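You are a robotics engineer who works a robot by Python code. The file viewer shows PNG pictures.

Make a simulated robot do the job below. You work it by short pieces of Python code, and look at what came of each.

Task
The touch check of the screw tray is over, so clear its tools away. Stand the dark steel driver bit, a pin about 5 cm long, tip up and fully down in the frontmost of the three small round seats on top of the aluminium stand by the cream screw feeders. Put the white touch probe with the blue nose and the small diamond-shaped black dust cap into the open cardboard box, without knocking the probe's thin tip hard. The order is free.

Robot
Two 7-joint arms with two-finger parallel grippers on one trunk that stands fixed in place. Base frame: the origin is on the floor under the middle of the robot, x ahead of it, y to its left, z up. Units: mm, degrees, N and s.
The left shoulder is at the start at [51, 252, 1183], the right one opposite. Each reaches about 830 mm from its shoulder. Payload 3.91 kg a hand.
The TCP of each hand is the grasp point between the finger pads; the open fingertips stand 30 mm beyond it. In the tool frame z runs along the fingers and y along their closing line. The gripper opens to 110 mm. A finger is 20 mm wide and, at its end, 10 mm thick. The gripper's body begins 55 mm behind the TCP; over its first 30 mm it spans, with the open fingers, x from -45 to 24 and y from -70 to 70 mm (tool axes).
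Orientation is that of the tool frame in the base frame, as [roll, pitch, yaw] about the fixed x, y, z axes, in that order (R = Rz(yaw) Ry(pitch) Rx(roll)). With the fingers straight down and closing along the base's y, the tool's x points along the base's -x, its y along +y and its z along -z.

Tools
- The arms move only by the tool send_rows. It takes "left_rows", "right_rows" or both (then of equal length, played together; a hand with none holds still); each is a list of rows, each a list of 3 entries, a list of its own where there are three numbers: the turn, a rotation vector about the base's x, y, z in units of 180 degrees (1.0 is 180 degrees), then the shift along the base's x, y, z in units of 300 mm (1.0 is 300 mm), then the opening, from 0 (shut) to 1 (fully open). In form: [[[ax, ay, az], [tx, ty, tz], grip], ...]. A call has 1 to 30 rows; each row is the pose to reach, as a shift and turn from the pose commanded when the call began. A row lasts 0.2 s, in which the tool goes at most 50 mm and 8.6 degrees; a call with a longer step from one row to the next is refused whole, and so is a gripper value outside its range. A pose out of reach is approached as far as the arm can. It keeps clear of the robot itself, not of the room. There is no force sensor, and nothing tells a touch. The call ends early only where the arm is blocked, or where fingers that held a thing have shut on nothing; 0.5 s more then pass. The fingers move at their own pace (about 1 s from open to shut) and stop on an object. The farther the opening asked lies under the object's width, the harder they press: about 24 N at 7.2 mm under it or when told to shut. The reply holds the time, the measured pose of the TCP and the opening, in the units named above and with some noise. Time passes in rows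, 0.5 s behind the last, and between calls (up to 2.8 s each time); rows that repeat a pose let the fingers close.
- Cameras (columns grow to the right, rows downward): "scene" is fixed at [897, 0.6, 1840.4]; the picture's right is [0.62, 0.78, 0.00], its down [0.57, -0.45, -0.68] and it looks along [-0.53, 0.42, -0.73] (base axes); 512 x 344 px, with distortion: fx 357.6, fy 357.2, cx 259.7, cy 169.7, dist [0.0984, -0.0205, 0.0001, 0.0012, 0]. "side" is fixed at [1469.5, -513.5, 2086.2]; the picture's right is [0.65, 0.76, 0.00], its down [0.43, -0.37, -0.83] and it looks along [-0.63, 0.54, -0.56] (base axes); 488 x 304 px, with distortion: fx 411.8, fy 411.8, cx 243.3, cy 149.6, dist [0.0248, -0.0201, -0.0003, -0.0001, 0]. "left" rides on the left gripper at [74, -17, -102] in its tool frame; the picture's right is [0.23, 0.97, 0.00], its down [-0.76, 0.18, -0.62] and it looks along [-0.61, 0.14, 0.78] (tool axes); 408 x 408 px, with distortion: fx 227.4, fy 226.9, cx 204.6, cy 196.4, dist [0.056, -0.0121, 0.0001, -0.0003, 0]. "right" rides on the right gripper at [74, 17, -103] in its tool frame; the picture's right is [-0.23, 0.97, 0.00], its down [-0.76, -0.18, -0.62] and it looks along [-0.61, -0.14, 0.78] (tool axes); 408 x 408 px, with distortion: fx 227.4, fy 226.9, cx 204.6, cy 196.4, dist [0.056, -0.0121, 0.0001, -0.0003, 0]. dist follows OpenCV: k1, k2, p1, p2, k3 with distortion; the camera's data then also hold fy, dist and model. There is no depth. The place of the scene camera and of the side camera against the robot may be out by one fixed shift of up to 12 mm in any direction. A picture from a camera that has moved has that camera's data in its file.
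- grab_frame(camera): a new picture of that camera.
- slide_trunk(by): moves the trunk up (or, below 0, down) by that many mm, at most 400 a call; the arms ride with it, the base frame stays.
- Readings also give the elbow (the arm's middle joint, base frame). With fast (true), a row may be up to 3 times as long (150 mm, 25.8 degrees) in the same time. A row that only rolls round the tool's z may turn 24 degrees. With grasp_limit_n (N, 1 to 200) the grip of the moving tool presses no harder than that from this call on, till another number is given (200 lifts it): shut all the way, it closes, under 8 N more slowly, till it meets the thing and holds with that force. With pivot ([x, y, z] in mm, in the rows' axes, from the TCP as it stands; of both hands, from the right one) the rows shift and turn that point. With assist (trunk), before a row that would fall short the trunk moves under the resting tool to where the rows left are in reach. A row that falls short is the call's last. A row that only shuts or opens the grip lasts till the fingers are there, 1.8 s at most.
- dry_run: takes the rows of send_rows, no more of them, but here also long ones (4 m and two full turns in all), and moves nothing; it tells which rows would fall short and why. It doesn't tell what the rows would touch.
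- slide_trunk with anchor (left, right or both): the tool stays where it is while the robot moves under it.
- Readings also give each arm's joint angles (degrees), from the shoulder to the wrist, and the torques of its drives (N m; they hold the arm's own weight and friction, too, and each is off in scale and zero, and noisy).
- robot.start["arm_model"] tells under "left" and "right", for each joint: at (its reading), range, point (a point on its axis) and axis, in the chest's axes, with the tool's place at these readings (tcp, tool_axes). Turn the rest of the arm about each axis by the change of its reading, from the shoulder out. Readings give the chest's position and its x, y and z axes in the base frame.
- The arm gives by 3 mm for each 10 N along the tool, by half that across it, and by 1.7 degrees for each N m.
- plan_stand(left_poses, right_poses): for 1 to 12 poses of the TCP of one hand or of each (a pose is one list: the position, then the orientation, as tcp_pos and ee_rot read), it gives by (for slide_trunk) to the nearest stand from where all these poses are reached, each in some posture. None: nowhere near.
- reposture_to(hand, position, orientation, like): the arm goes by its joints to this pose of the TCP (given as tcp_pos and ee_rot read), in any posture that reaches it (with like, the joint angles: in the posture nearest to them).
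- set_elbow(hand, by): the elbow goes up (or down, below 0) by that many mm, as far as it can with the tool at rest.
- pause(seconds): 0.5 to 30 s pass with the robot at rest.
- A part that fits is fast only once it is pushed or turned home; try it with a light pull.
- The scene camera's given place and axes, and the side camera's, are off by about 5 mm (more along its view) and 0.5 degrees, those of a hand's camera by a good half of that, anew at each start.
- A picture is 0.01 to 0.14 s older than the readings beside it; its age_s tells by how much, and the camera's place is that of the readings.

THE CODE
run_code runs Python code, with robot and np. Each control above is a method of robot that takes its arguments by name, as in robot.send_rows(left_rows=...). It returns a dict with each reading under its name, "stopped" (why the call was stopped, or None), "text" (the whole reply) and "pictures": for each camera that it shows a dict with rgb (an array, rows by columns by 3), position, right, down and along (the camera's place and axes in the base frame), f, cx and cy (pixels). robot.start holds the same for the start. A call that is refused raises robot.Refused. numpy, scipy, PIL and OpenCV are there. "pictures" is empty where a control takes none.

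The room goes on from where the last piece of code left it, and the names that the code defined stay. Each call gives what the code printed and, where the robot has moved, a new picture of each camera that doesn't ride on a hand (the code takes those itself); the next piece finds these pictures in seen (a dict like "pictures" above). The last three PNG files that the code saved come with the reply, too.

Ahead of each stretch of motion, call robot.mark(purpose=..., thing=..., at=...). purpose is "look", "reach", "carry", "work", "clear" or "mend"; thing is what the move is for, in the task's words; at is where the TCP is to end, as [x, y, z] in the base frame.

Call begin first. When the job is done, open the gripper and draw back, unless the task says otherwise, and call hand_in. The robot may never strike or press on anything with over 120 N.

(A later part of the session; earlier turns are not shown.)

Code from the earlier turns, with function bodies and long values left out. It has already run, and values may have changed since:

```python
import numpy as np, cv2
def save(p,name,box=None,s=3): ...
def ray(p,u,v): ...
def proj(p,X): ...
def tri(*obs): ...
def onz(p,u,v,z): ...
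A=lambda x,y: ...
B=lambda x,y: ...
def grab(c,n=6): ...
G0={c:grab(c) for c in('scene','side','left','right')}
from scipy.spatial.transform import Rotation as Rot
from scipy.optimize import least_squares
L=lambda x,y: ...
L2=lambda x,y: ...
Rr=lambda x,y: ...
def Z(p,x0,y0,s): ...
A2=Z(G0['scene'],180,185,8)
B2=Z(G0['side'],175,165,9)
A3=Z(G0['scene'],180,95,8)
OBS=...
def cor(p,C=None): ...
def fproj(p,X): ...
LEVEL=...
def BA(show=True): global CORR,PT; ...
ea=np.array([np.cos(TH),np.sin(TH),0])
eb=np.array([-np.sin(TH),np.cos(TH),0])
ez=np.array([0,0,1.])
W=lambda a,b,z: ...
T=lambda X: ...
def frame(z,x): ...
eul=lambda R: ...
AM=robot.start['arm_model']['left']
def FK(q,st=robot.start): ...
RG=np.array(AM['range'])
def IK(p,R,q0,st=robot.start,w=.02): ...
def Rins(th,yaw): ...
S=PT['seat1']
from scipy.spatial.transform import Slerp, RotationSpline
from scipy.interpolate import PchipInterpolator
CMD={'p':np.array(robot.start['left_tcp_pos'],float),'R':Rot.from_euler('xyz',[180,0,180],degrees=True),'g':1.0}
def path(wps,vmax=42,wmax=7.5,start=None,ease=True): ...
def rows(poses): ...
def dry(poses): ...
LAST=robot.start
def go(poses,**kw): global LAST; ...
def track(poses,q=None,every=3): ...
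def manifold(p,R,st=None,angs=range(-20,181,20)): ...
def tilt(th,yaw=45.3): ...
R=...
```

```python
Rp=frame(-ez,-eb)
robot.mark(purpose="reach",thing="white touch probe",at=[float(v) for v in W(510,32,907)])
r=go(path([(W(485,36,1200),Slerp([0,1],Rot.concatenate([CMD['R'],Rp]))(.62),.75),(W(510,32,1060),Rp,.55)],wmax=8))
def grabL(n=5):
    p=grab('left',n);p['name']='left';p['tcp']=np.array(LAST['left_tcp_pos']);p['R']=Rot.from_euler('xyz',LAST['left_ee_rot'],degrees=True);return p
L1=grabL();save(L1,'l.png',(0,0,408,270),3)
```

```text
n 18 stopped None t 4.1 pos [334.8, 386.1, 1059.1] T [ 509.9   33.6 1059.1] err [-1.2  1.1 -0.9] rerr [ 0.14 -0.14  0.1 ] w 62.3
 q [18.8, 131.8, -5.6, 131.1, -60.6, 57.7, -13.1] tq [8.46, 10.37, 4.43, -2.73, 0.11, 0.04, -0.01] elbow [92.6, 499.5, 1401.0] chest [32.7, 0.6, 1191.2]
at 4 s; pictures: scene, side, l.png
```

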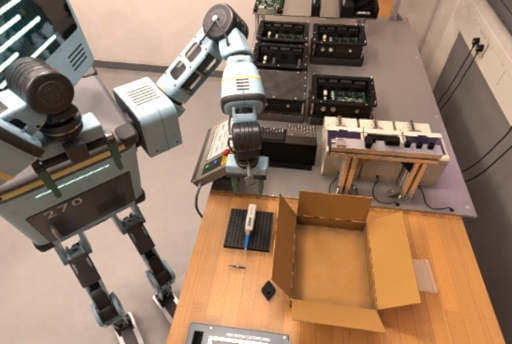

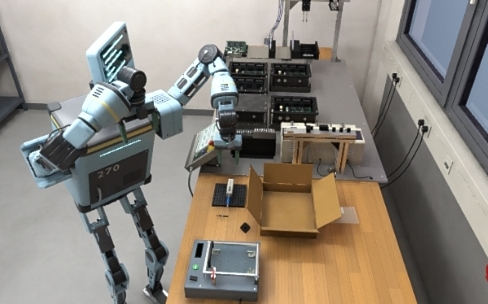

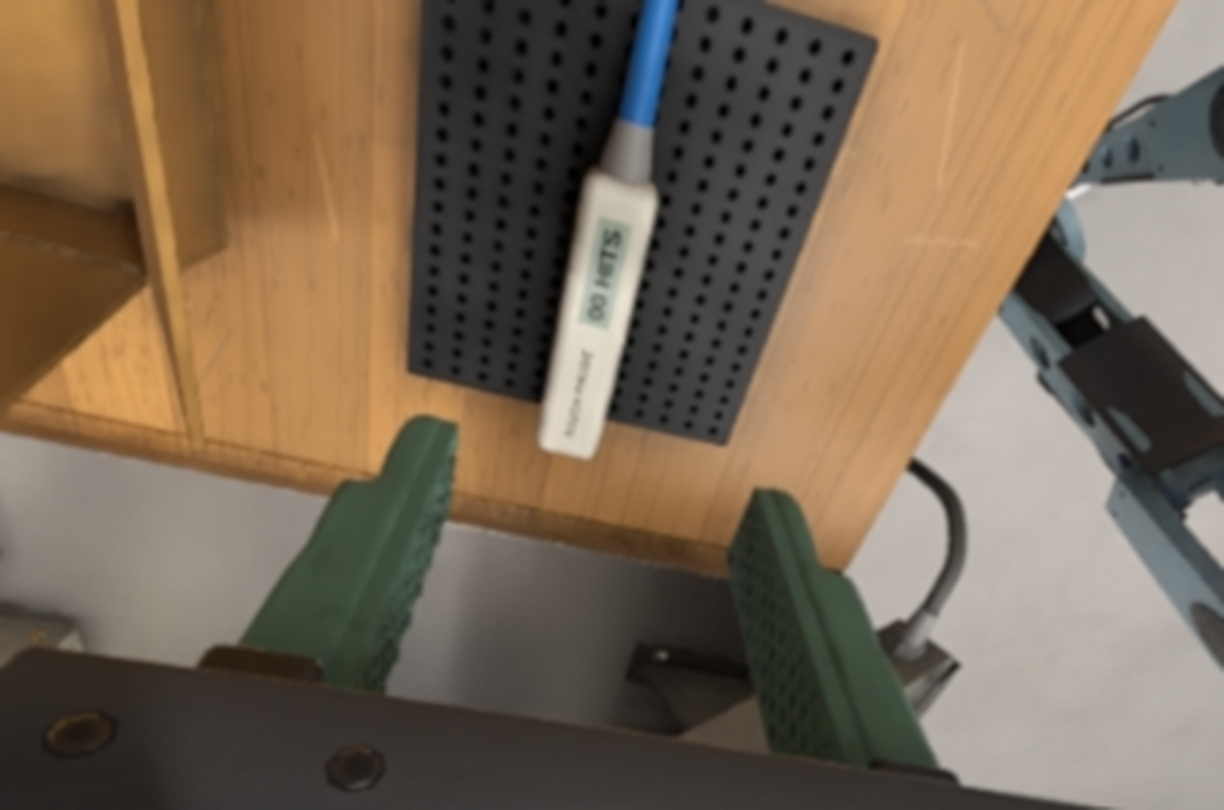

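```python
z1=Z(L1,0,0,3)
OBS['mat FL'].append(z1(878,39));OBS['mat BL'].append(z1(725,446));OBS['mat BR'].append(z1(408,372));OBS['label'].append(z1(604,275));OBS['probe back top'].append(z1(567,455))
OBS['boxrim FL'].append(z1(146,272));OBS['pbolt']=[z1(662,655),A3(449,667),B(240,327)]
OBS['flapL1'].append(z1(199,447))
BA(show=['bit tip','bit butt','cap','seat1','label','probe tip','probe back top','blue start','mat FL','mat BR','mat BL','flapL1','flapL2','boxrim FL','pbolt'])
c=cor(L1)
for n,(x,y) in dict(fl=(588,172),fr=(657,188),bl=(540,448),br=(594,459)).items(): print(n,T(onz(c,*z1(x,y)[1:],PT['label'][2]-1)))
for pic,w in((L1,62.3),):
    for sx in(10,-10):
        for sy in(1,-1):
            X=pic['tcp']+pic['R'].apply([sx,sy*w/2,30]);print(sx,sy,(fproj(cor(pic),X)+.5)*3,(fproj(pic,X)+.5)*3)
for z in(858,862,866): print(z,T(onz(c,*z1(226,245)[1:],z)),T(onz(cor(G0['left']),*L(686,880)[1:],z)))
```

```text
scene [  0.43  -0.18  -0.32  -8.63  -3.85 -15.02] [0.2  0.17 0.2  3.56 4.08 3.42]
side [ 0.05  0.27  0.32 -0.39 -0.1  -1.03] [0.16 0.15 0.2  4.97 5.06 5.78]
left [ 0.23  0.2  -0.15  3.02 -1.49  0.16] [0.17 0.19 0.18 1.57 1.95 1.91]
right [-0.19  0.03  0.11  0.96  1.42  1.72] [0.2  0.2  0.19 1.97 2.16 2.24]
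bit tip [418.1 245.  865.7] [1.1 1.1 3. ] [0.3, 0.3, 0.3, 0.1]
bit butt [454.4 282.6 865.2] [1.2 1.1 3. ] [0.5, 0.2, 0.2, 0.3]
cap [551.  292.7 863.1] [1.5 1.4 3.3] [0.2, 0.2, 0.2]
probe tip [424.2 300.9 885.5] [1.1 1.1 3.2] [0.4, 0.2, 0.2]
blue start [377.1 347.4 887.1] [0.9 1.  3.1] [0.1, 0.1, 0.5, 0.3]
label [346.  379.4 895.2] [0.7 0.8 3. ] [0.1, 0.0, 0.1, 0.1, 0.1]
probe back top [293.5 431.  894.1] [0.8 0.9 3.1] [0.2, 0.1, 0.5, 0.2]
mat FL [354.1 269.9 870.1] [0.8 0.8 2.8] [0.1, 0.3, 0.3, 0.2, 0.1]
mat BL [250.  373.1 870.6] [0.8 0.7 2.9] [0.2, 0.1, 0.2, 0.2]
mat BR [351.8 475.1 870.7] [0.8 1.  2.9] [0.1, 0.2, 0.4, 0.2]
flapL1 [ 385.   470.4 1005.2] [1.2 1.8 3.1] [0.3, 0.2, 0.0]
flapL2 [ 583.3  271.9 1008.9] [1.5 1.3 2.9] [0.3, 0.3, 0.4]
seat1 [ 530.4  846.7 1110.7] [3.5 5.7 5.1] [0.1, 0.1]
boxrim FL [427.7 509.8 908.9] [1.1 1.5 3. ] [0.4, 0.1, 0.1]
pbolt [159.2 457.2 884.3] [5.8 3.2 7.3] [0.2, 0.7, 0.2]
fl [525.1  -8.2 894.2]
fr [501.7  -9.2 894.2]
bl [524.3  93.9 894.2]
br [500.8  93.5 894.2]
10 1 [744.38507812 486.72652032] [760.39184576 476.74027138]
10 -1 [458.61697618 424.96276194] [475.39296791 415.56764687]
-10 1 [715.07798231 558.79217944] [730.10622504 549.50895182]
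-10 -1 [450.4833721  506.41220399] [466.39424648 497.59179559]
858 [659.5  55.8 858. ] [662.7  55.1 858. ]
862 [657.7  54.5 862. ] [660.4  55.4 862. ]
866 [655.9  53.1 866. ] [658.1  55.7 866. ]
at 4 s; pictures: none, as the robot has not moved
```

```python
ps=path([(W(513,31,907),Rp,.45)],vmax=38)
r=go(ps+[(ps[-1][0],Rp,0.)],grasp_limit_n=20)
L2p=grabL(3);save(L2p,'l.png',(0,0,408,270),3)
```

```text
n 7 stopped None t 6.6 pos [338.7, 386.8, 907.0] T [513.2  31.3 907. ] err [-0.1  0.4  0. ] rerr [ 0.14  0.14 -0.  ] w 25.8
 q [-12.4, 130.6, -3.7, 129.3, -86.6, 36.4, 4.7] tq [10.85, 8.32, 4.02, -0.57, 0.04, -0.03, 0.02] elbow [196.4, 505.2, 1343.6] chest [32.8, 0.5, 1190.7]
at 7 s; pictures: scene, side, l.png
```

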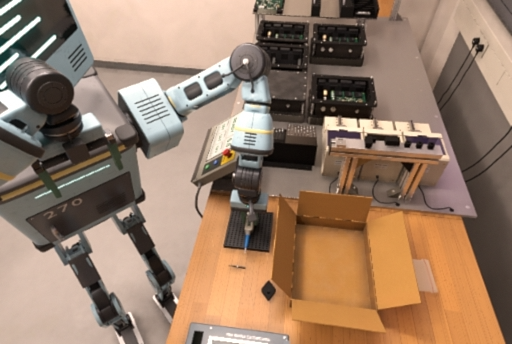

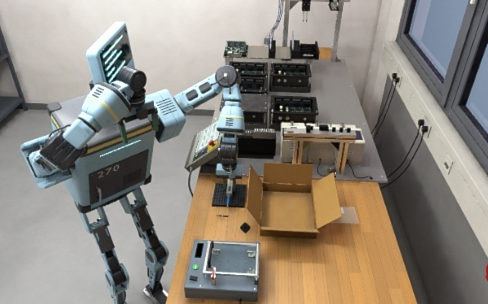

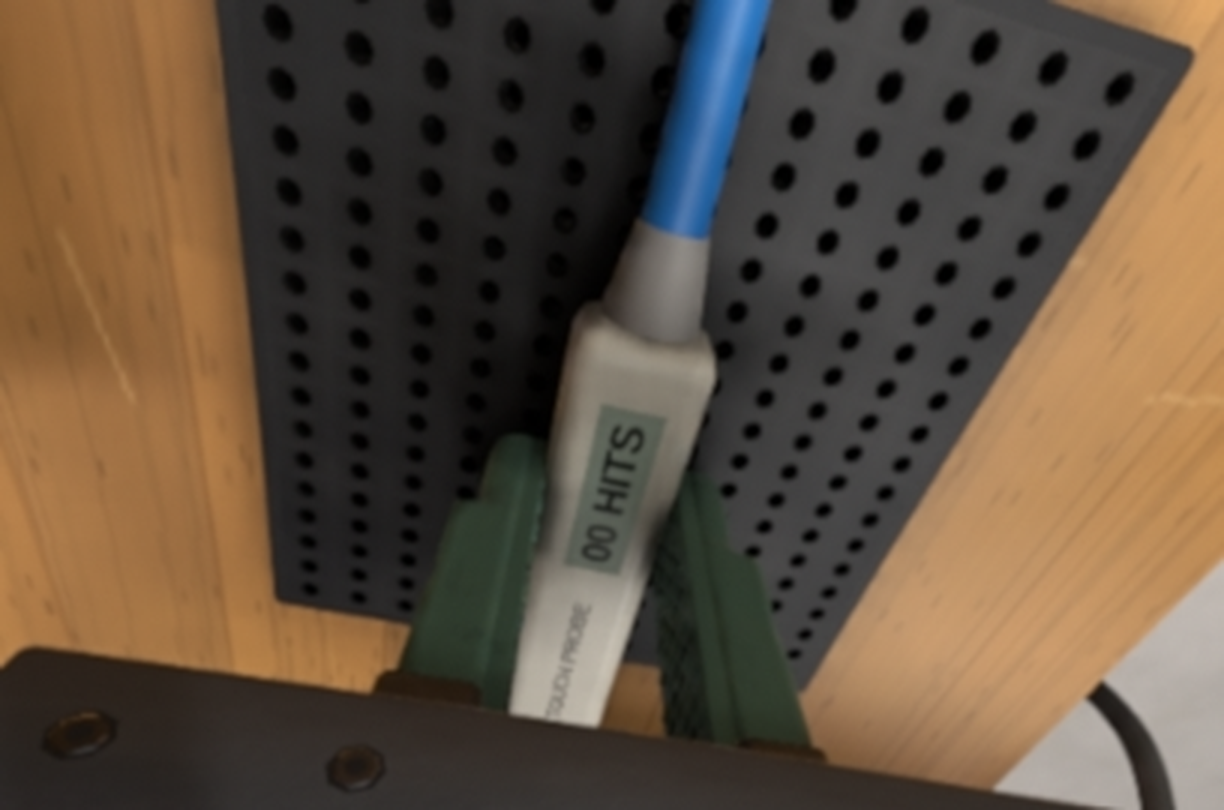

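```python
z2=Z(L2p,0,0,3)
OBS['mat FL'].append(z2(1196,48));OBS['mat BR'].append(z2(275,600))
OBS['scr1']=[z1(336,238),z2(133,403)];OBS['scr2']=[z1(315,133),z2(58,229)];OBS['scr3']=[z1(907,239),z2(1142,397)]
OBS['h1']=[z1(848,57),z2(1119,88)];OBS['h2']=[z1(428,363),z2(311,590)];OBS['h3']=[z1(814,47),z2(1053,68)]
LEVEL[0]+=['h1','h2','h3'];LEVEL.append(['scr1','scr2','scr3'])
BA(show=['bit tip','bit butt','cap','seat1','label','mat FL','mat BR','mat BL','scr1','scr2','scr3','h1','h2','h3','floorFL','boxrim FL'])
robot.mark(purpose="carry",thing="white touch probe",at=[float(v) for v in W(785,-52,901)])
ps=path([(W(513,28,1040),Rp,0),(W(560,10,1088),Rp,0),(W(690,-40,1088),Rp,0),(W(775,-52,1030),Rp,0),(W(785,-52,960),Rp,0)],vmax=38)
d=dry(ps)
if 'every row' in d['text']:
    r=go(ps);L3=grabL(4);save(L3,'l.png',(0,0,408,270),3)
```

```text
scene [  0.46  -0.17  -0.38  -8.83  -3.7  -13.78] [0.19 0.17 0.19 3.52 4.07 2.78]
side [ 0.06  0.26  0.28 -0.29 -0.8   2.68] [0.16 0.15 0.19 4.95 5.04 4.48]
left [-0.11  0.15 -0.18  3.21 -3.35 -0.67] [0.06 0.14 0.15 0.87 1.6  1.86]
right [-0.29  0.05  0.14  1.47  2.11  1.16] [0.21 0.2  0.19 1.97 2.27 2.23]
bit tip [419.  245.  868.5] [0.8 0.9 2.7] [0.3, 0.2, 0.3, 0.1]
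bit butt [455.2 282.5 868.1] [0.8 1.  2.7] [0.5, 0.2, 0.2, 0.3]
cap [551.7 292.5 866.5] [1.1 1.3 3. ] [0.2, 0.2, 0.2]
label [346.9 378.9 897.9] [0.4 0.6 2.8] [0.1, 0.0, 0.2, 0.2, 0.2]
mat FL [355.  270.3 872.9] [0.5 0.6 2.5] [0.2, 0.3, 0.3, 0.4, 0.6, 0.1]
mat BL [251.5 372.7 873.4] [0.6 0.6 2.5] [0.2, 0.2, 0.2, 0.2]
mat BR [352.9 474.2 873.7] [0.6 0.8 2.5] [0.1, 0.2, 0.3, 0.5, 0.2]
seat1 [ 530.2  845.2 1112.4] [3.4 5.6 5.1] [0.1, 0.1]
boxrim FL [428.  508.5 910.7] [0.7 1.3 3. ] [0.2, 0.2, 0.0]
floorFL [434.2 506.3 868.3] [4.  4.3 7.2] [0.1, 0.1]
scr1 [403.8 468.1 860.8] [0.6 1.  2.6] [0.8, 0.4]
scr2 [432.2 449.  860.6] [0.6 0.9 2.6] [0.3, 0.2]
scr3 [288.3 276.5 860.2] [0.9 0.7 2.6] [0.5, 0.3]
h1 [355.9 280.5 873.3] [0.6 0.6 2.5] [0.1, 0.1]
h2 [350.8 464.3 873.6] [0.6 0.9 2.5] [0.2, 0.1]
h3 [364.  288.8 873.5] [0.5 0.6 2.5] [0.2, 0.1]
every row is in reach
n 15 stopped None t 10.0 pos [589.1, 522.6, 959.9] T [785.8 -51.1 959.9] err [-0.   1.2 -0.1] rerr [ 0.07  0.07 -0.  ] w 25.3
 q [-47.0, 139.7, 26.4, 51.3, -43.0, 66.5, -53.4] tq [20.96, 3.84, 3.59, -4.43, -0.04, -0.09, 0.06] elbow [306.0, 455.6, 1254.0] chest [32.1, -0.6, 1189.9]
at 10 s; pictures: scene, side, l.png
```

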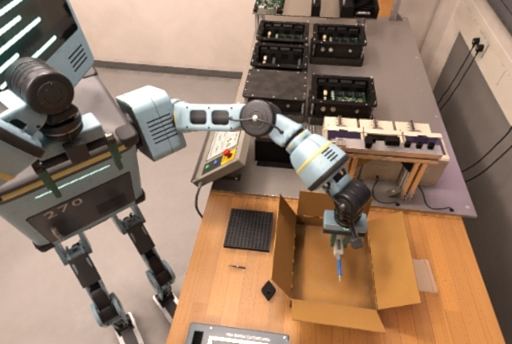

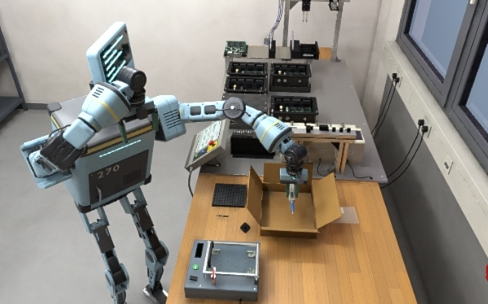

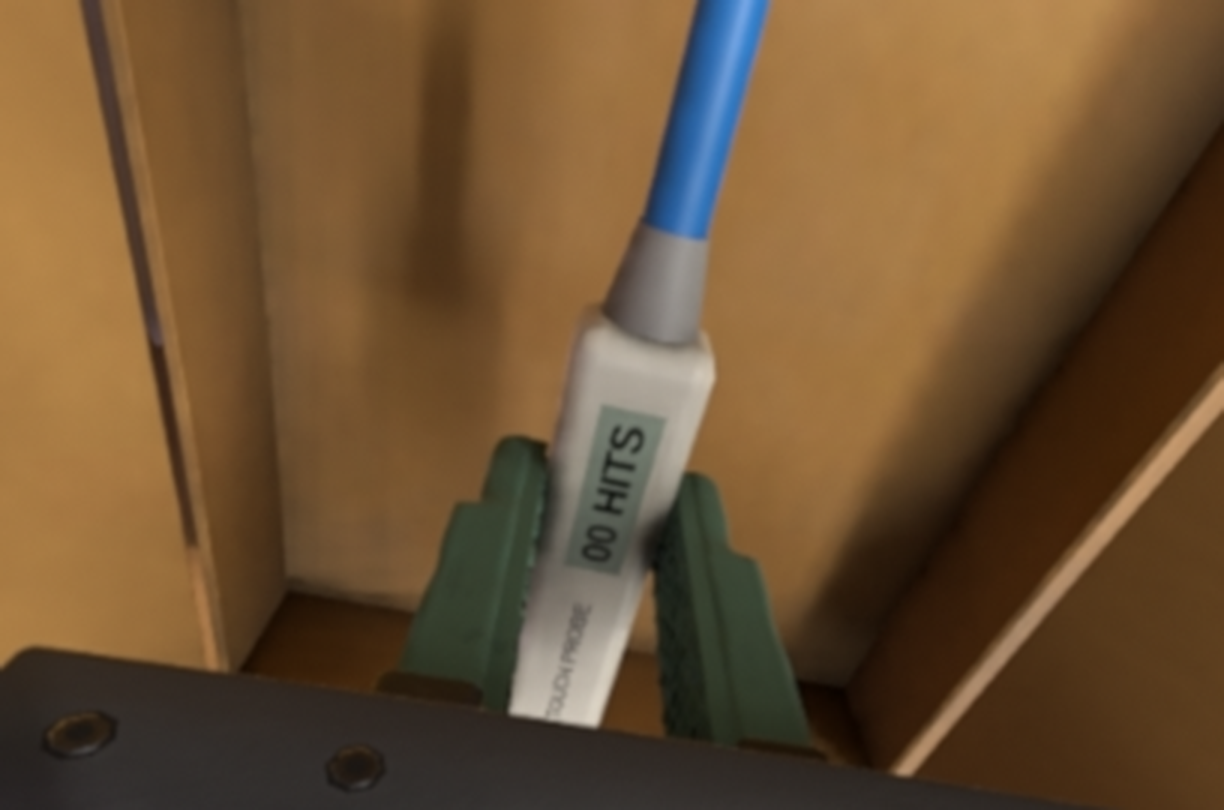

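```python
z3=Z(L3,0,0,3)
print(tri((cor(L3),*z3(848,688)[1:]),(cor(G0['scene']),*A2(930,312)[1:]),(cor(G0['side']),*B2(790,232)[1:])))
print(tri((cor(L3),*z3(287,589)[1:]),(cor(G0['scene']),*A(774,562)[1:]),(cor(G0['side']),*B(703,464)[1:])))
# floor's far edge as a line, at several heights
for z in(860,864,868,872):
    print(z,[T(onz(cor(o[0]),o[1],o[2],z))[1] for o in(z3(848,688),z3(287,589),z3(400,610),A2(1000,317),A2(1190,334),B2(850,235),B2(1070,243))])
def ortho(p,a0,a1,b0,b1,z,s=4):
    q=cor(p);aa,bb=np.meshgrid(np.arange(a0,a1,1/s),np.arange(b1,b0,-1/s))
    X=aa[...,None]*ea+bb[...,None]*eb+z*ez
    uv=fproj(q,X.reshape(-1,3)).astype(np.float32)
    return cv2.remap(np.asarray(p['rgb'],np.float32),uv[0].reshape(aa.shape),uv[1].reshape(aa.shape),cv2.INTER_CUBIC).clip(0,255)
def ncc(p1,p2,box,z,s=2,s1=1.5,s2=8):
    o=[]
    for p in(p1,p2):
        g=ortho(p,*box,z,s).mean(2);g=cv2.GaussianBlur(g,(0,0),s1)-cv2.GaussianBlur(g,(0,0),s2);o.append((g-g.mean())/g.std())
    return round(float((o[0]*o[1]).mean()),2)
for box in[(592,635,-50,60),(400,430,-30,40),(442,490,-55,10)]:
    print(box,[(z,ncc(L1,L2p,box,z)) for z in range(856,878,1)])
```

```text
(array([432.2, 504.5, 870. ]), [1.1, 1.2, 1.2])
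(array([582. , 662.3, 865.2]), [1.7, 1.4, 0.9])
860 [np.float64(55.4), np.float64(54.6), np.float64(55.5), np.float64(56.5), np.float64(57.8), np.float64(59.9), np.float64(60.5)]
864 [np.float64(51.7), np.float64(51.0), np.float64(51.7), np.float64(53.6), np.float64(55.0), np.float64(55.1), np.float64(55.7)]
868 [np.float64(48.0), np.float64(47.2), np.float64(48.1), np.float64(50.8), np.float64(52.1), np.float64(50.3), np.float64(50.9)]
872 [np.float64(44.3), np.float64(43.6), np.float64(44.3), np.float64(48.0), np.float64(49.3), np.float64(45.6), np.float64(46.1)]
(592, 635, -50, 60) [(856, 0.1), (857, 0.09), (858, 0.08), (859, 0.07), (860, 0.07), (861, 0.07), (862, 0.06), (863, 0.06), (864, 0.05), (865, 0.04), (866, 0.03), (867, 0.01), (868, 0.0), (869, -0.01), (870, -0.01), (871, -0.02), (872, -0.02), (873, -0.02), (874, -0.02), (875, -0.02), (876, -0.02), (877, -0.02)]
(400, 430, -30, 40) [(856, 0.41), (857, 0.44), (858, 0.6), (859, 0.74), (860, 0.81), (861, 0.85), (862, 0.84), (863, 0.77), (864, 0.67), (865, 0.55), (866, 0.29), (867, 0.11), (868, 0.04), (869, 0.02), (870, 0.03), (871, 0.05), (872, 0.04), (873, 0.05), (874, 0.06), (875, 0.04), (876, 0.03), (877, 0.02)]
(442, 490, -55, 10) [(856, -0.16), (857, -0.13), (858, -0.11), (859, -0.08), (860, -0.04), (861, 0.02), (862, 0.08), (863, 0.17), (864, 0.27), (865, 0.37), (866, 0.48), (867, 0.58), (868, 0.68), (869, 0.77), (870, 0.85), (871, 0.92), (872, 0.96), (873, 0.99), (874, 0.98), (875, 0.96), (876, 0.9), (877, 0.84)]
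at 10 s; pictures: none, as the robot has not moved
```

```python
ps=[(W(785,-52,z),Rp,0.) for z in(946,928,913,904,900.5,898.7)]
r=go(ps)
robot.mark(purpose="clear",thing="white touch probe",at=[float(v) for v in W(780,-55,1000)])
r=go([(CMD['p'],Rp,.45)])
L4=grabL(2);save(L4,'l.png',(0,0,408,270),3)
Rv=tilt(25,60)
sl=Slerp([0,1],Rot.concatenate([Rp,Rv]))
ps=path([(W(783,-53,960),Rp,.45),(W(745,-70,1050),sl(.15),.45),(W(670,-110,1078),sl(.45),.45),(W(580,-160,1066),sl(.78),.45),(W(525,-192,1005),Rv,.45)])
track(ps);d=dry(ps)
```

```text
n 6 stopped None t 11.7 pos [586.8, 522.8, 898.3] T [784.4 -49.4 898.3] err [-2.3  1.4 -0.4] rerr [ 0.14  0.14 -0.  ] w 25.3
 q [-55.2, 140.6, 27.7, 48.2, -41.4, 61.4, -54.8] tq [21.17, 2.87, 2.95, -4.57, -0.02, -0.06, 0.08] elbow [317.3, 454.5, 1216.2] chest [32.2, -0.5, 1189.8]
n 1 stopped None t 12.2 pos [588.6, 523.1, 899.6] T [785.8 -50.4 899.6] err [-0.5  1.7  0.9] rerr [ 0.14  0.14 -0.  ] w 49.4
 q [-55.0, 140.5, 27.6, 48.3, -41.4, 61.5, -54.8] tq [20.68, 1.97, 2.96, -4.38, 0.0, -0.01, 0.03] elbow [314.5, 452.6, 1216.3] chest [32.2, -0.6, 1189.9]
0 [784.6 -52.2 923.6] [-52. 140.  27.  50. -42.  63. -54.] 0.0 elbow [ 542.1   98.  1231.6]
3 [ 753.4  -66.  1040.7] [-32. 140.  23.  64. -48.  70. -53.] 0.0 elbow [ 520.7  119.4 1314.2]
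6 [ 682.7 -103.1 1077.1] [-22. 145.  23.  83. -56.  69. -55.] 0.0 elbow [ 493.1  118.  1365.4]
9 [ 605.8 -145.4 1071.7] [-22. 147.  33.  98. -70.  70. -53.] 0.0 elbow [ 486.3  104.4 1373.2]
12 [ 533.6 -186.9 1018.2] [-37. 147.  52. 108. -90.  79. -49.] 0.0 elbow [ 512.6   69.1 1315.1]
13 [ 525. -192. 1005.] [-41. 147.  55. 108. -94.  81. -49.] 0.0 elbow [ 517.9   62.6 1298.4]
every row is in reach
at 12 s; pictures: scene, side, l.png
```

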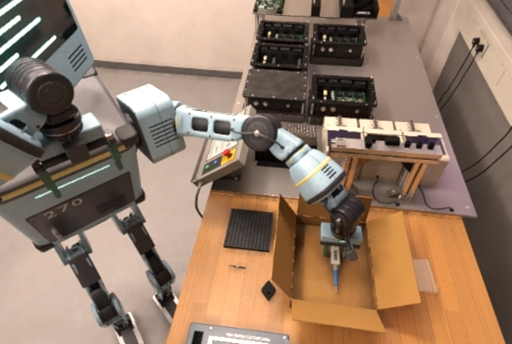

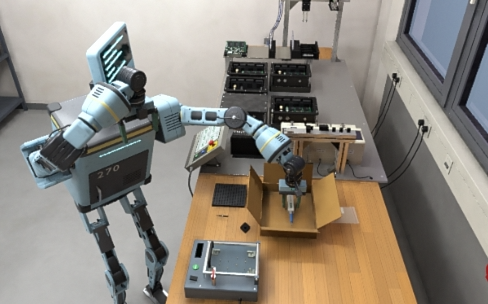

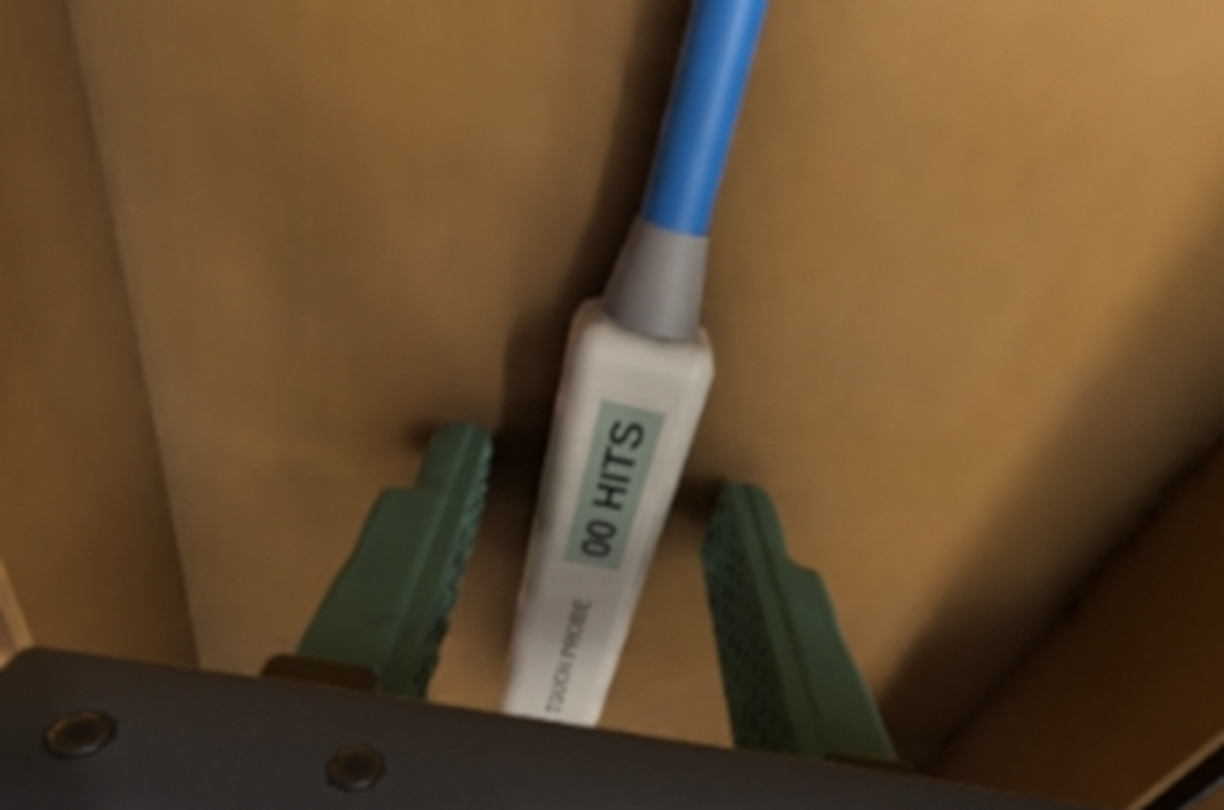

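```python
robot.mark(purpose="reach",thing="black dust cap",at=[float(v) for v in W(582,-186,892)])
r=go(ps);L5=grabL(6);save(L5,'l.png',(0,0,408,270),3)
u,v=fproj(cor(L5),PT['cap']);print(u,v);u,v=int(u),int(v)
im=255*(L5['rgb']/255)**.5
save(im,'l2.png',(u-45,v-40,u+45,v+40),12);zc=Z(L5,u-45,v-40,12)
u,v=fproj(cor(L5),PT['bit ring']);print(u,v);u,v=int(u),int(v)
save(L5,'l3.png',(u-35,v-35,u+35,v+35),14);zb5=Z(L5,u-35,v-35,14)
```

```text
n 14 stopped stopped in row 14 (right hand): the arm was blocked (arm near the robot's body); the commanded pose is now the measured one t 15.5 pos [507.7, 253.1, 1022.4] T [ 537.  -182.8 1022.4] err [ 1.9 15.  17.4] rerr [-1.23  0.03  3.75] w 49.4
 q [-41.1, 143.9, 57.5, 107.6, -92.6, 83.9, -49.4] tq [17.71, 1.27, 6.7, -2.14, -0.28, 0.17, 0.04] elbow [312.3, 427.4, 1294.3] chest [31.8, 0.2, 1189.5]
time: 15.5
left_tcp_pos: [507.7, 253.1, 1022.4]
left_ee_rot: [-179.4, 23.9, -116.0]
left_width: 49.4
left_joint angles: [-41.1, 143.9, 57.5, 107.6, -92.6, 83.9, -49.4]
left_joint torques: [17.71, 1.27, 6.7, -2.14, -0.28, 0.17, 0.04]
left_elbow: [312.3, 427.4, 1294.3]
right_tcp_pos: [297.9, 23.5, 1329.2]
right_ee_rot: [-179.8, 0.1, -179.7]
right_width: 109.9
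right_joint angles: [144.7, 3.7, -63.3, 88.5, -54.4, 115.3, -79.4]
right_joint torques: [16.01, 3.17, 4.65, -5.31, -0.01, 0.08, 0.09]
right_elbow: [324.1, -244.6, 1373.6]
left joints allow a turn about the tool's z of: [120.0, -220.0]
trunk travel left (down, up): [-441.0, 74.0]
chest position: [31.8, 0.2, 1189.5]
chest axes: [[0.9273, -0.0001, -0.3742], [0.0, 1.0, -0.0003], [0.3742, 0.0002, 0.9273]]
stopped in row 14 (right hand): the arm was blocked (arm near the robot's body); the commanded pose is now the measured one
185.74048115041418 85.43752555876854
305.5912801652105 34.401109198596544
Traceback (most recent call last):
  File "code18", line 8, in <module>
    save(L5,'l3.png',(u-35,v-35,u+35,v+35),14);zb5=Z(L5,u-35,v-35,14)
    ~~~~^^^^^^^^^^^^^^^^^^^^^^^^^^^^^^^^^^^^^^
  File "code1", line 13, in save
    Image.fromarray(im).resize((im.shape[1]*s,im.shape[0]*s),Image.LANCZOS).save(name)
    ~~~~~~~~~~~~~~~~~~~~~~~~~~^^^^^^^^^^^^^^^^^^^^^^^^^^^^^^^^^^^^^^^^^^^^^
ValueError: height and width must be > 0
at 16 s; pictures: scene, side, l.png, l2.png
```

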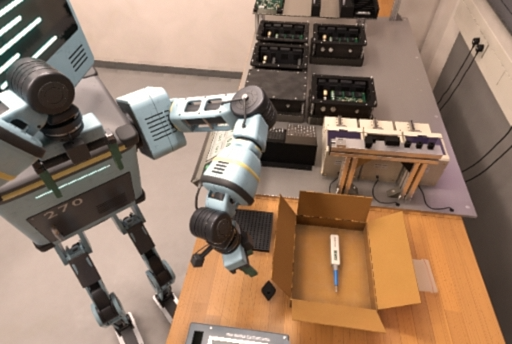

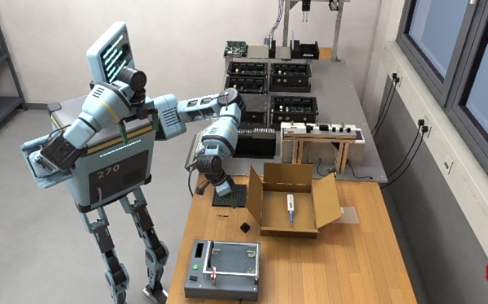

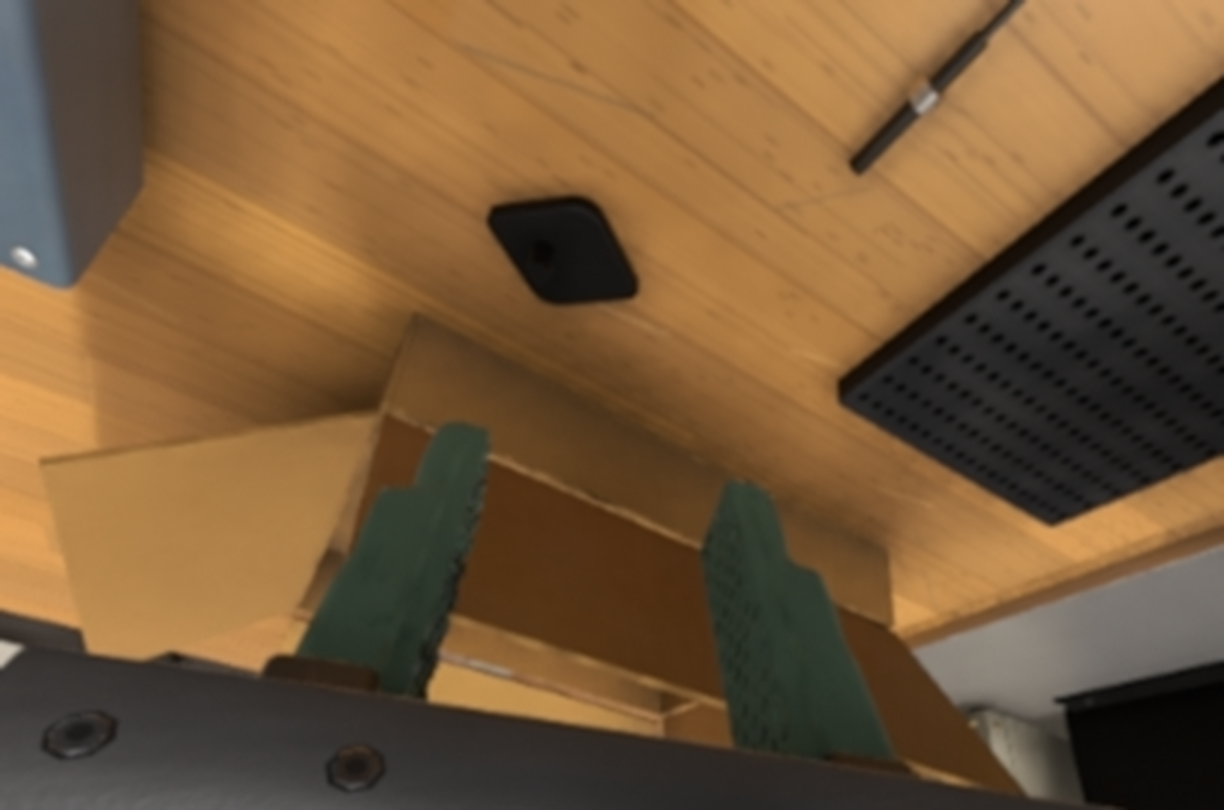

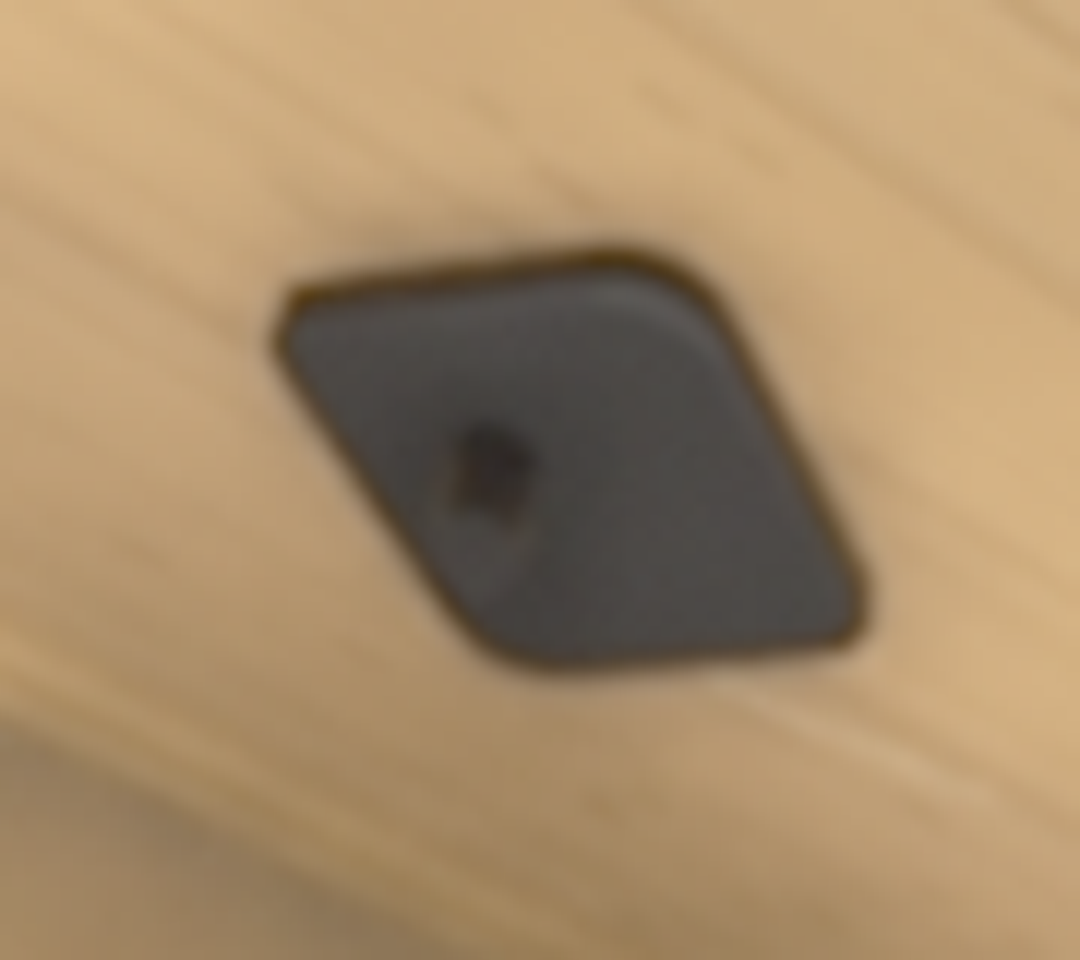

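```python
def resync():
    CMD['p']=np.array(LAST['left_tcp_pos'],float);CMD['R']=Rot.from_euler('xyz',LAST['left_ee_rot'],degrees=True)
resync()
G1={c:grab(c,4) for c in('scene','side','right')}
for c in G1:G1[c]['name']=c
d=np.abs(G1['scene']['rgb']-G0['scene']['rgb']).clip(0,85)*3
save(d,'a.png',None,3)
save(G1['side'],'b.png',(20,10,300,240),5)
save(G1['right'],'c.png',None,2)
print(robot.dry_run(right_rows=[[[0,0,0],[0,0,0],1.0]])['text'])
```

```text
every row is in reach
at 16 s; pictures: scene, side, a.png, b.png, c.png
```

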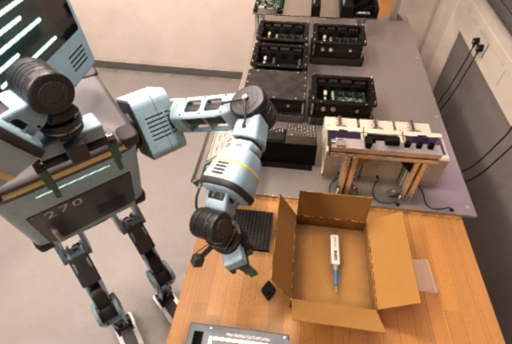

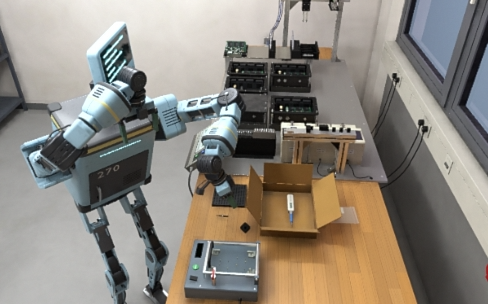

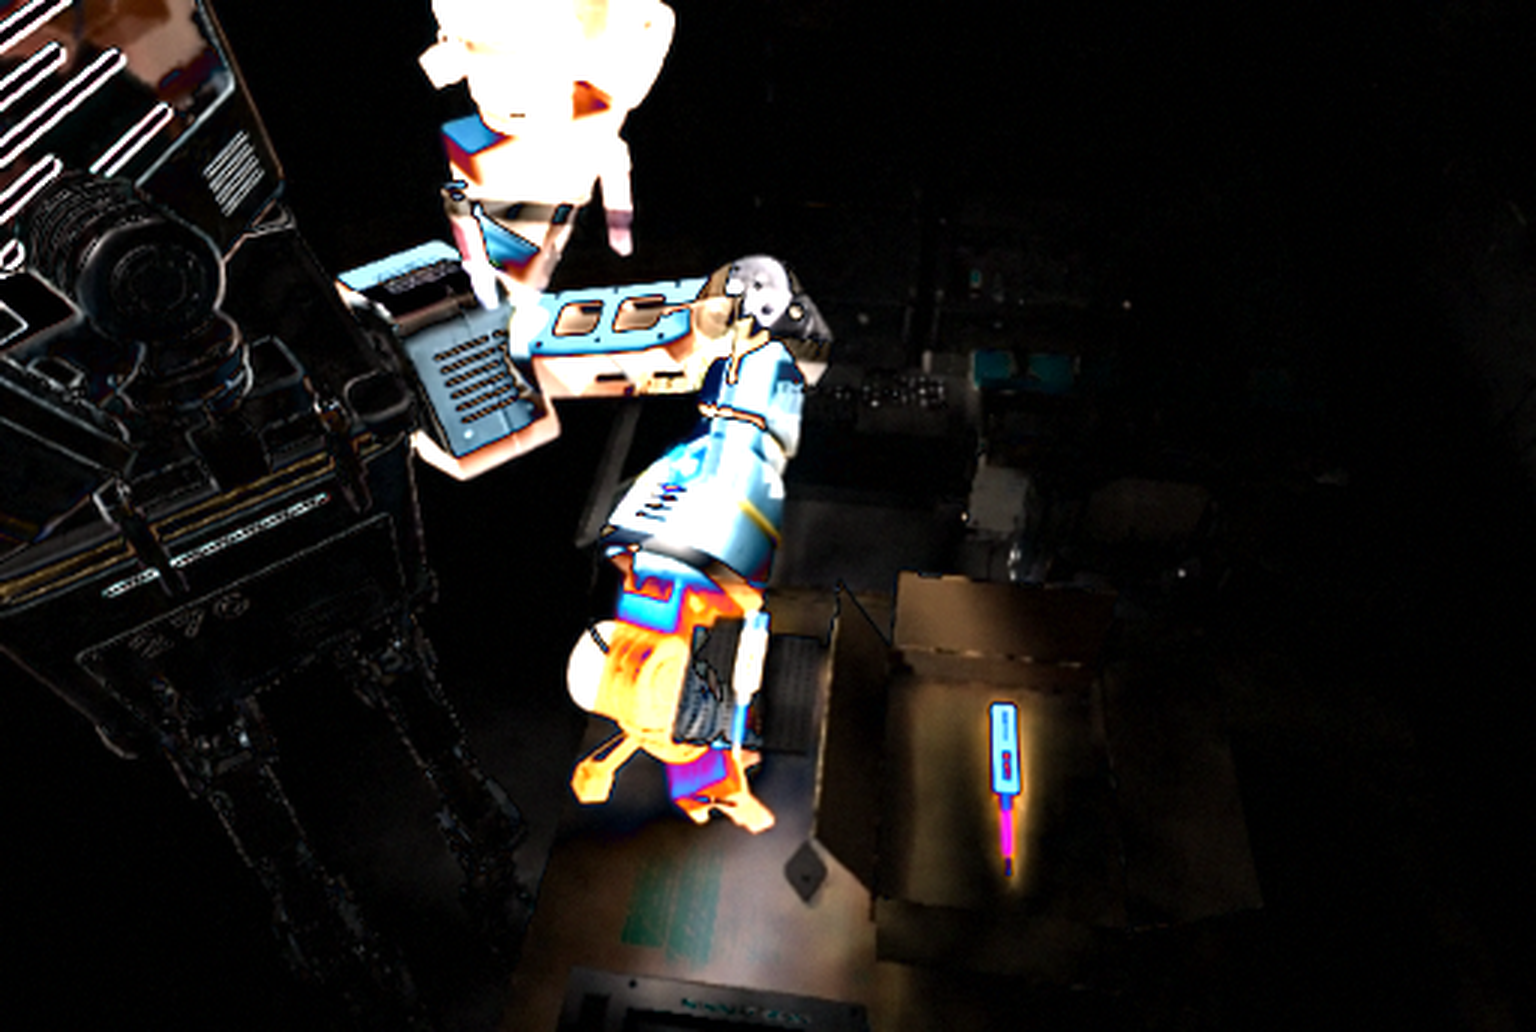

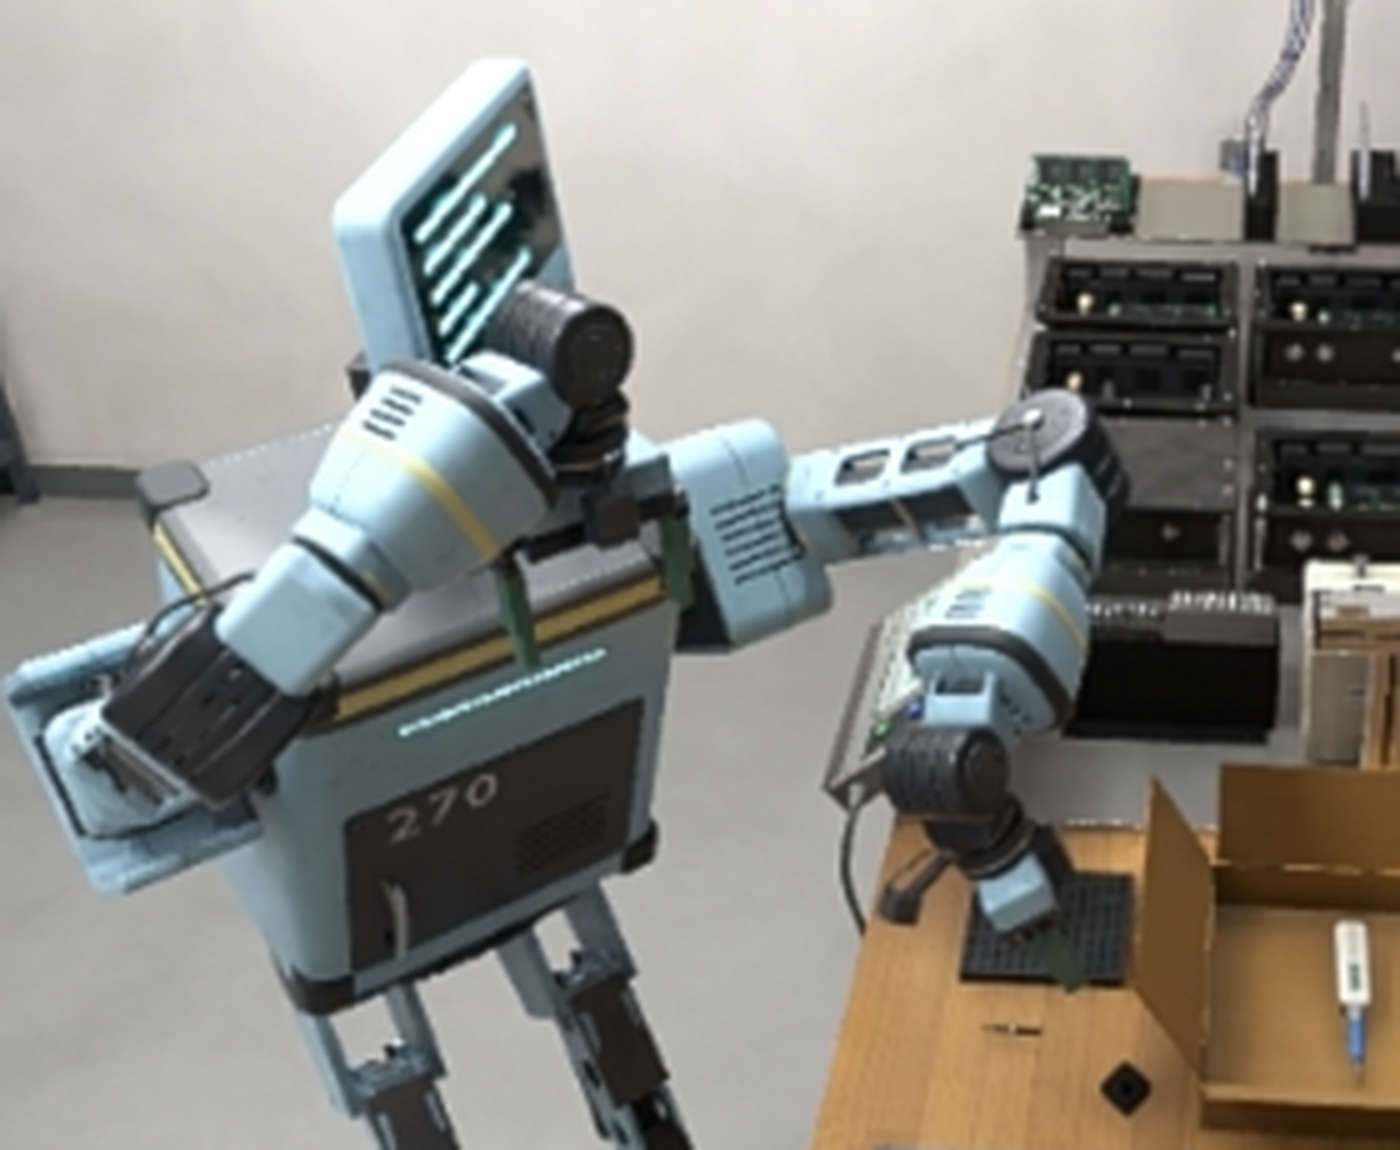

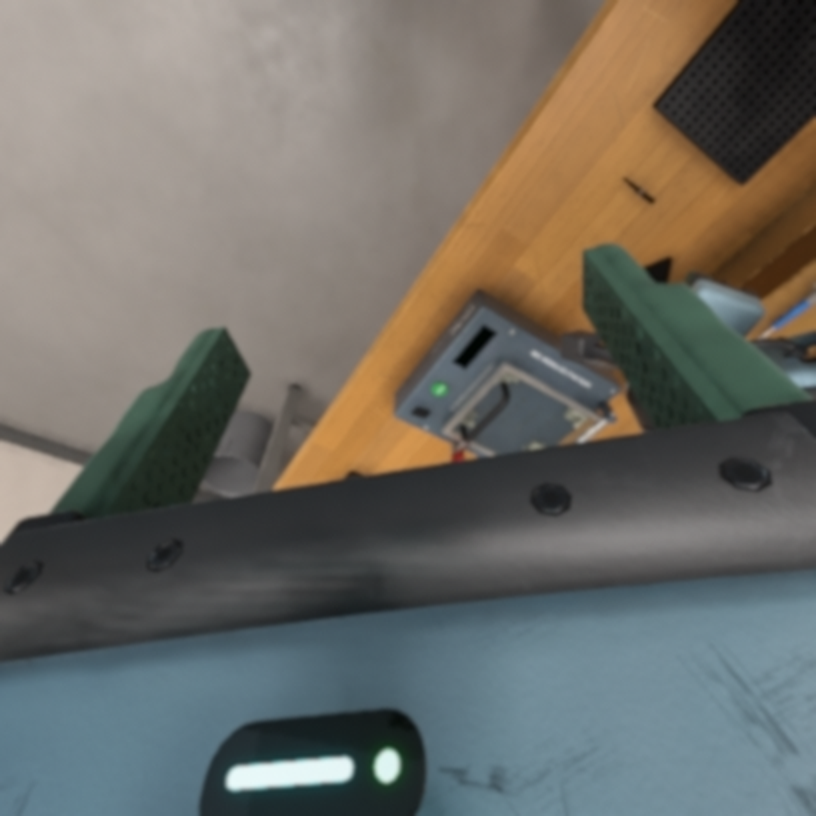

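```python
z5=Z(L5,0,0,3)
OBS['mat FR'].append(z5(840,401));OBS['mat BR'].append(z5(1053,526));OBS['fix screw2'].append(z5(23,257));OBS['bit ring'].append(z5(924,99));OBS['bit butt'].append(z5(855,169));OBS['cap'].append(zc(571,466))
OBS['boxrim NL'].append(z5(384,410))
BA(show=['bit tip','bit butt','bit ring','cap','seat1','mat FL','mat BR','mat FR','scr1','scr2','scr3','h1','fix screw2','boxrim NL','flapL2'])
gam=lambda im,g=.5:255*(np.asarray(im)/255)**g
ims=[gam(ortho(p,560,630,-220,-150,866,6)) for p in(L5,G1['scene'],G1['side'])]
save(np.hstack(ims),'a.png',None,1)
save(gam(ortho(L5,460,530,-145,-105,865,16),.7),'b.png',None,1)
for z in(866,870,874,878,882): print(z,T(onz(cor(L5),*zc(478,552)[1:],z)),T(onz(cor(L5),*zc(492,425)[1:],z)),T(onz(cor(G0['scene']),*A2(709,858)[1:],z)))
```

```text
scene [ 0.32 -0.15 -0.53 -9.58 -3.68 -8.03] [0.19 0.17 0.16 3.47 3.82 2.19]
side [-0.05  0.24  0.13 -0.01 -0.72  7.79] [0.15 0.14 0.16 4.77 4.79 3.85]
left [-0.04  0.26 -0.16  2.24 -5.7   3.45] [0.05 0.11 0.12 0.74 1.14 1.06]
right [-0.11  0.11  0.01  2.8   0.29  6.81] [0.18 0.2  0.18 2.09 1.97 2.23]
bit tip [418.7 245.8 863.6] [0.8 0.8 1.9] [0.3, 0.3, 0.4, 0.1]
bit butt [454.5 282.5 862.8] [0.6 0.7 1.8] [0.4, 0.1, 0.3, 0.7, 0.3]
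bit ring [438.  266.3 863.6] [0.6 0.7 1.8] [0.4, 0.5, 0.1, 0.1, 0.1]
cap [551.1 293.1 861.6] [0.8 1.  1.8] [0.1, 0.2, 0.2, 0.1]
mat FL [354.8 270.9 867.9] [0.5 0.4 1.6] [0.2, 0.3, 0.3, 0.3, 0.4, 0.1]
mat FR [455.3 372.9 868.6] [0.6 0.8 1.6] [0.3, 0.3, 0.4, 0.4, 0.4]
mat BR [352.7 474.8 868.8] [0.5 0.7 1.6] [0.3, 0.1, 0.4, 0.5, 0.5, 0.3]
flapL2 [ 582.8  272.5 1007.4] [1.1 1.1 2. ] [0.4, 0.4, 0.5]
fix screw2 [685.2 233.5 919.2] [1.2 0.9 1.5] [0.2, 0.6, 0.9, 0.3]
seat1 [ 527.8  845.9 1107.8] [3.1 5.6 4.5] [0.1, 0.2]
boxrim NL [622.4 314.2 906.9] [0.9 1.1 1.6] [0.5, 0.5, 0.3]
scr1 [403.6 468.4 856.5] [0.5 1.  1.9] [0.9, 0.4]
scr2 [431.8 449.5 856.3] [0.5 0.8 1.9] [0.4, 0.2]
scr3 [288.4 277.3 855.8] [0.9 0.7 1.9] [0.9, 0.3]
h1 [355.7 281.1 868.2] [0.5 0.5 1.7] [0.4, 0.2]
866 [ 605.1 -189.8  866. ] [ 593.2 -193.9  866. ] [ 596.7 -192.1  866. ]
870 [ 602.  -190.5  870. ] [ 590.3 -194.6  870. ] [ 596.9 -194.   870. ]
874 [ 598.8 -191.3  874. ] [ 587.5 -195.3  874. ] [ 596.9 -195.7  874. ]
878 [ 595.8 -192.1  878. ] [ 584.6 -196.1  878. ] [ 597.  -197.6  878. ]
882 [ 592.7 -192.9  882. ] [ 581.7 -196.7  882. ] [ 597.2 -199.4  882. ]
at 16 s; pictures: a.png, b.png
```

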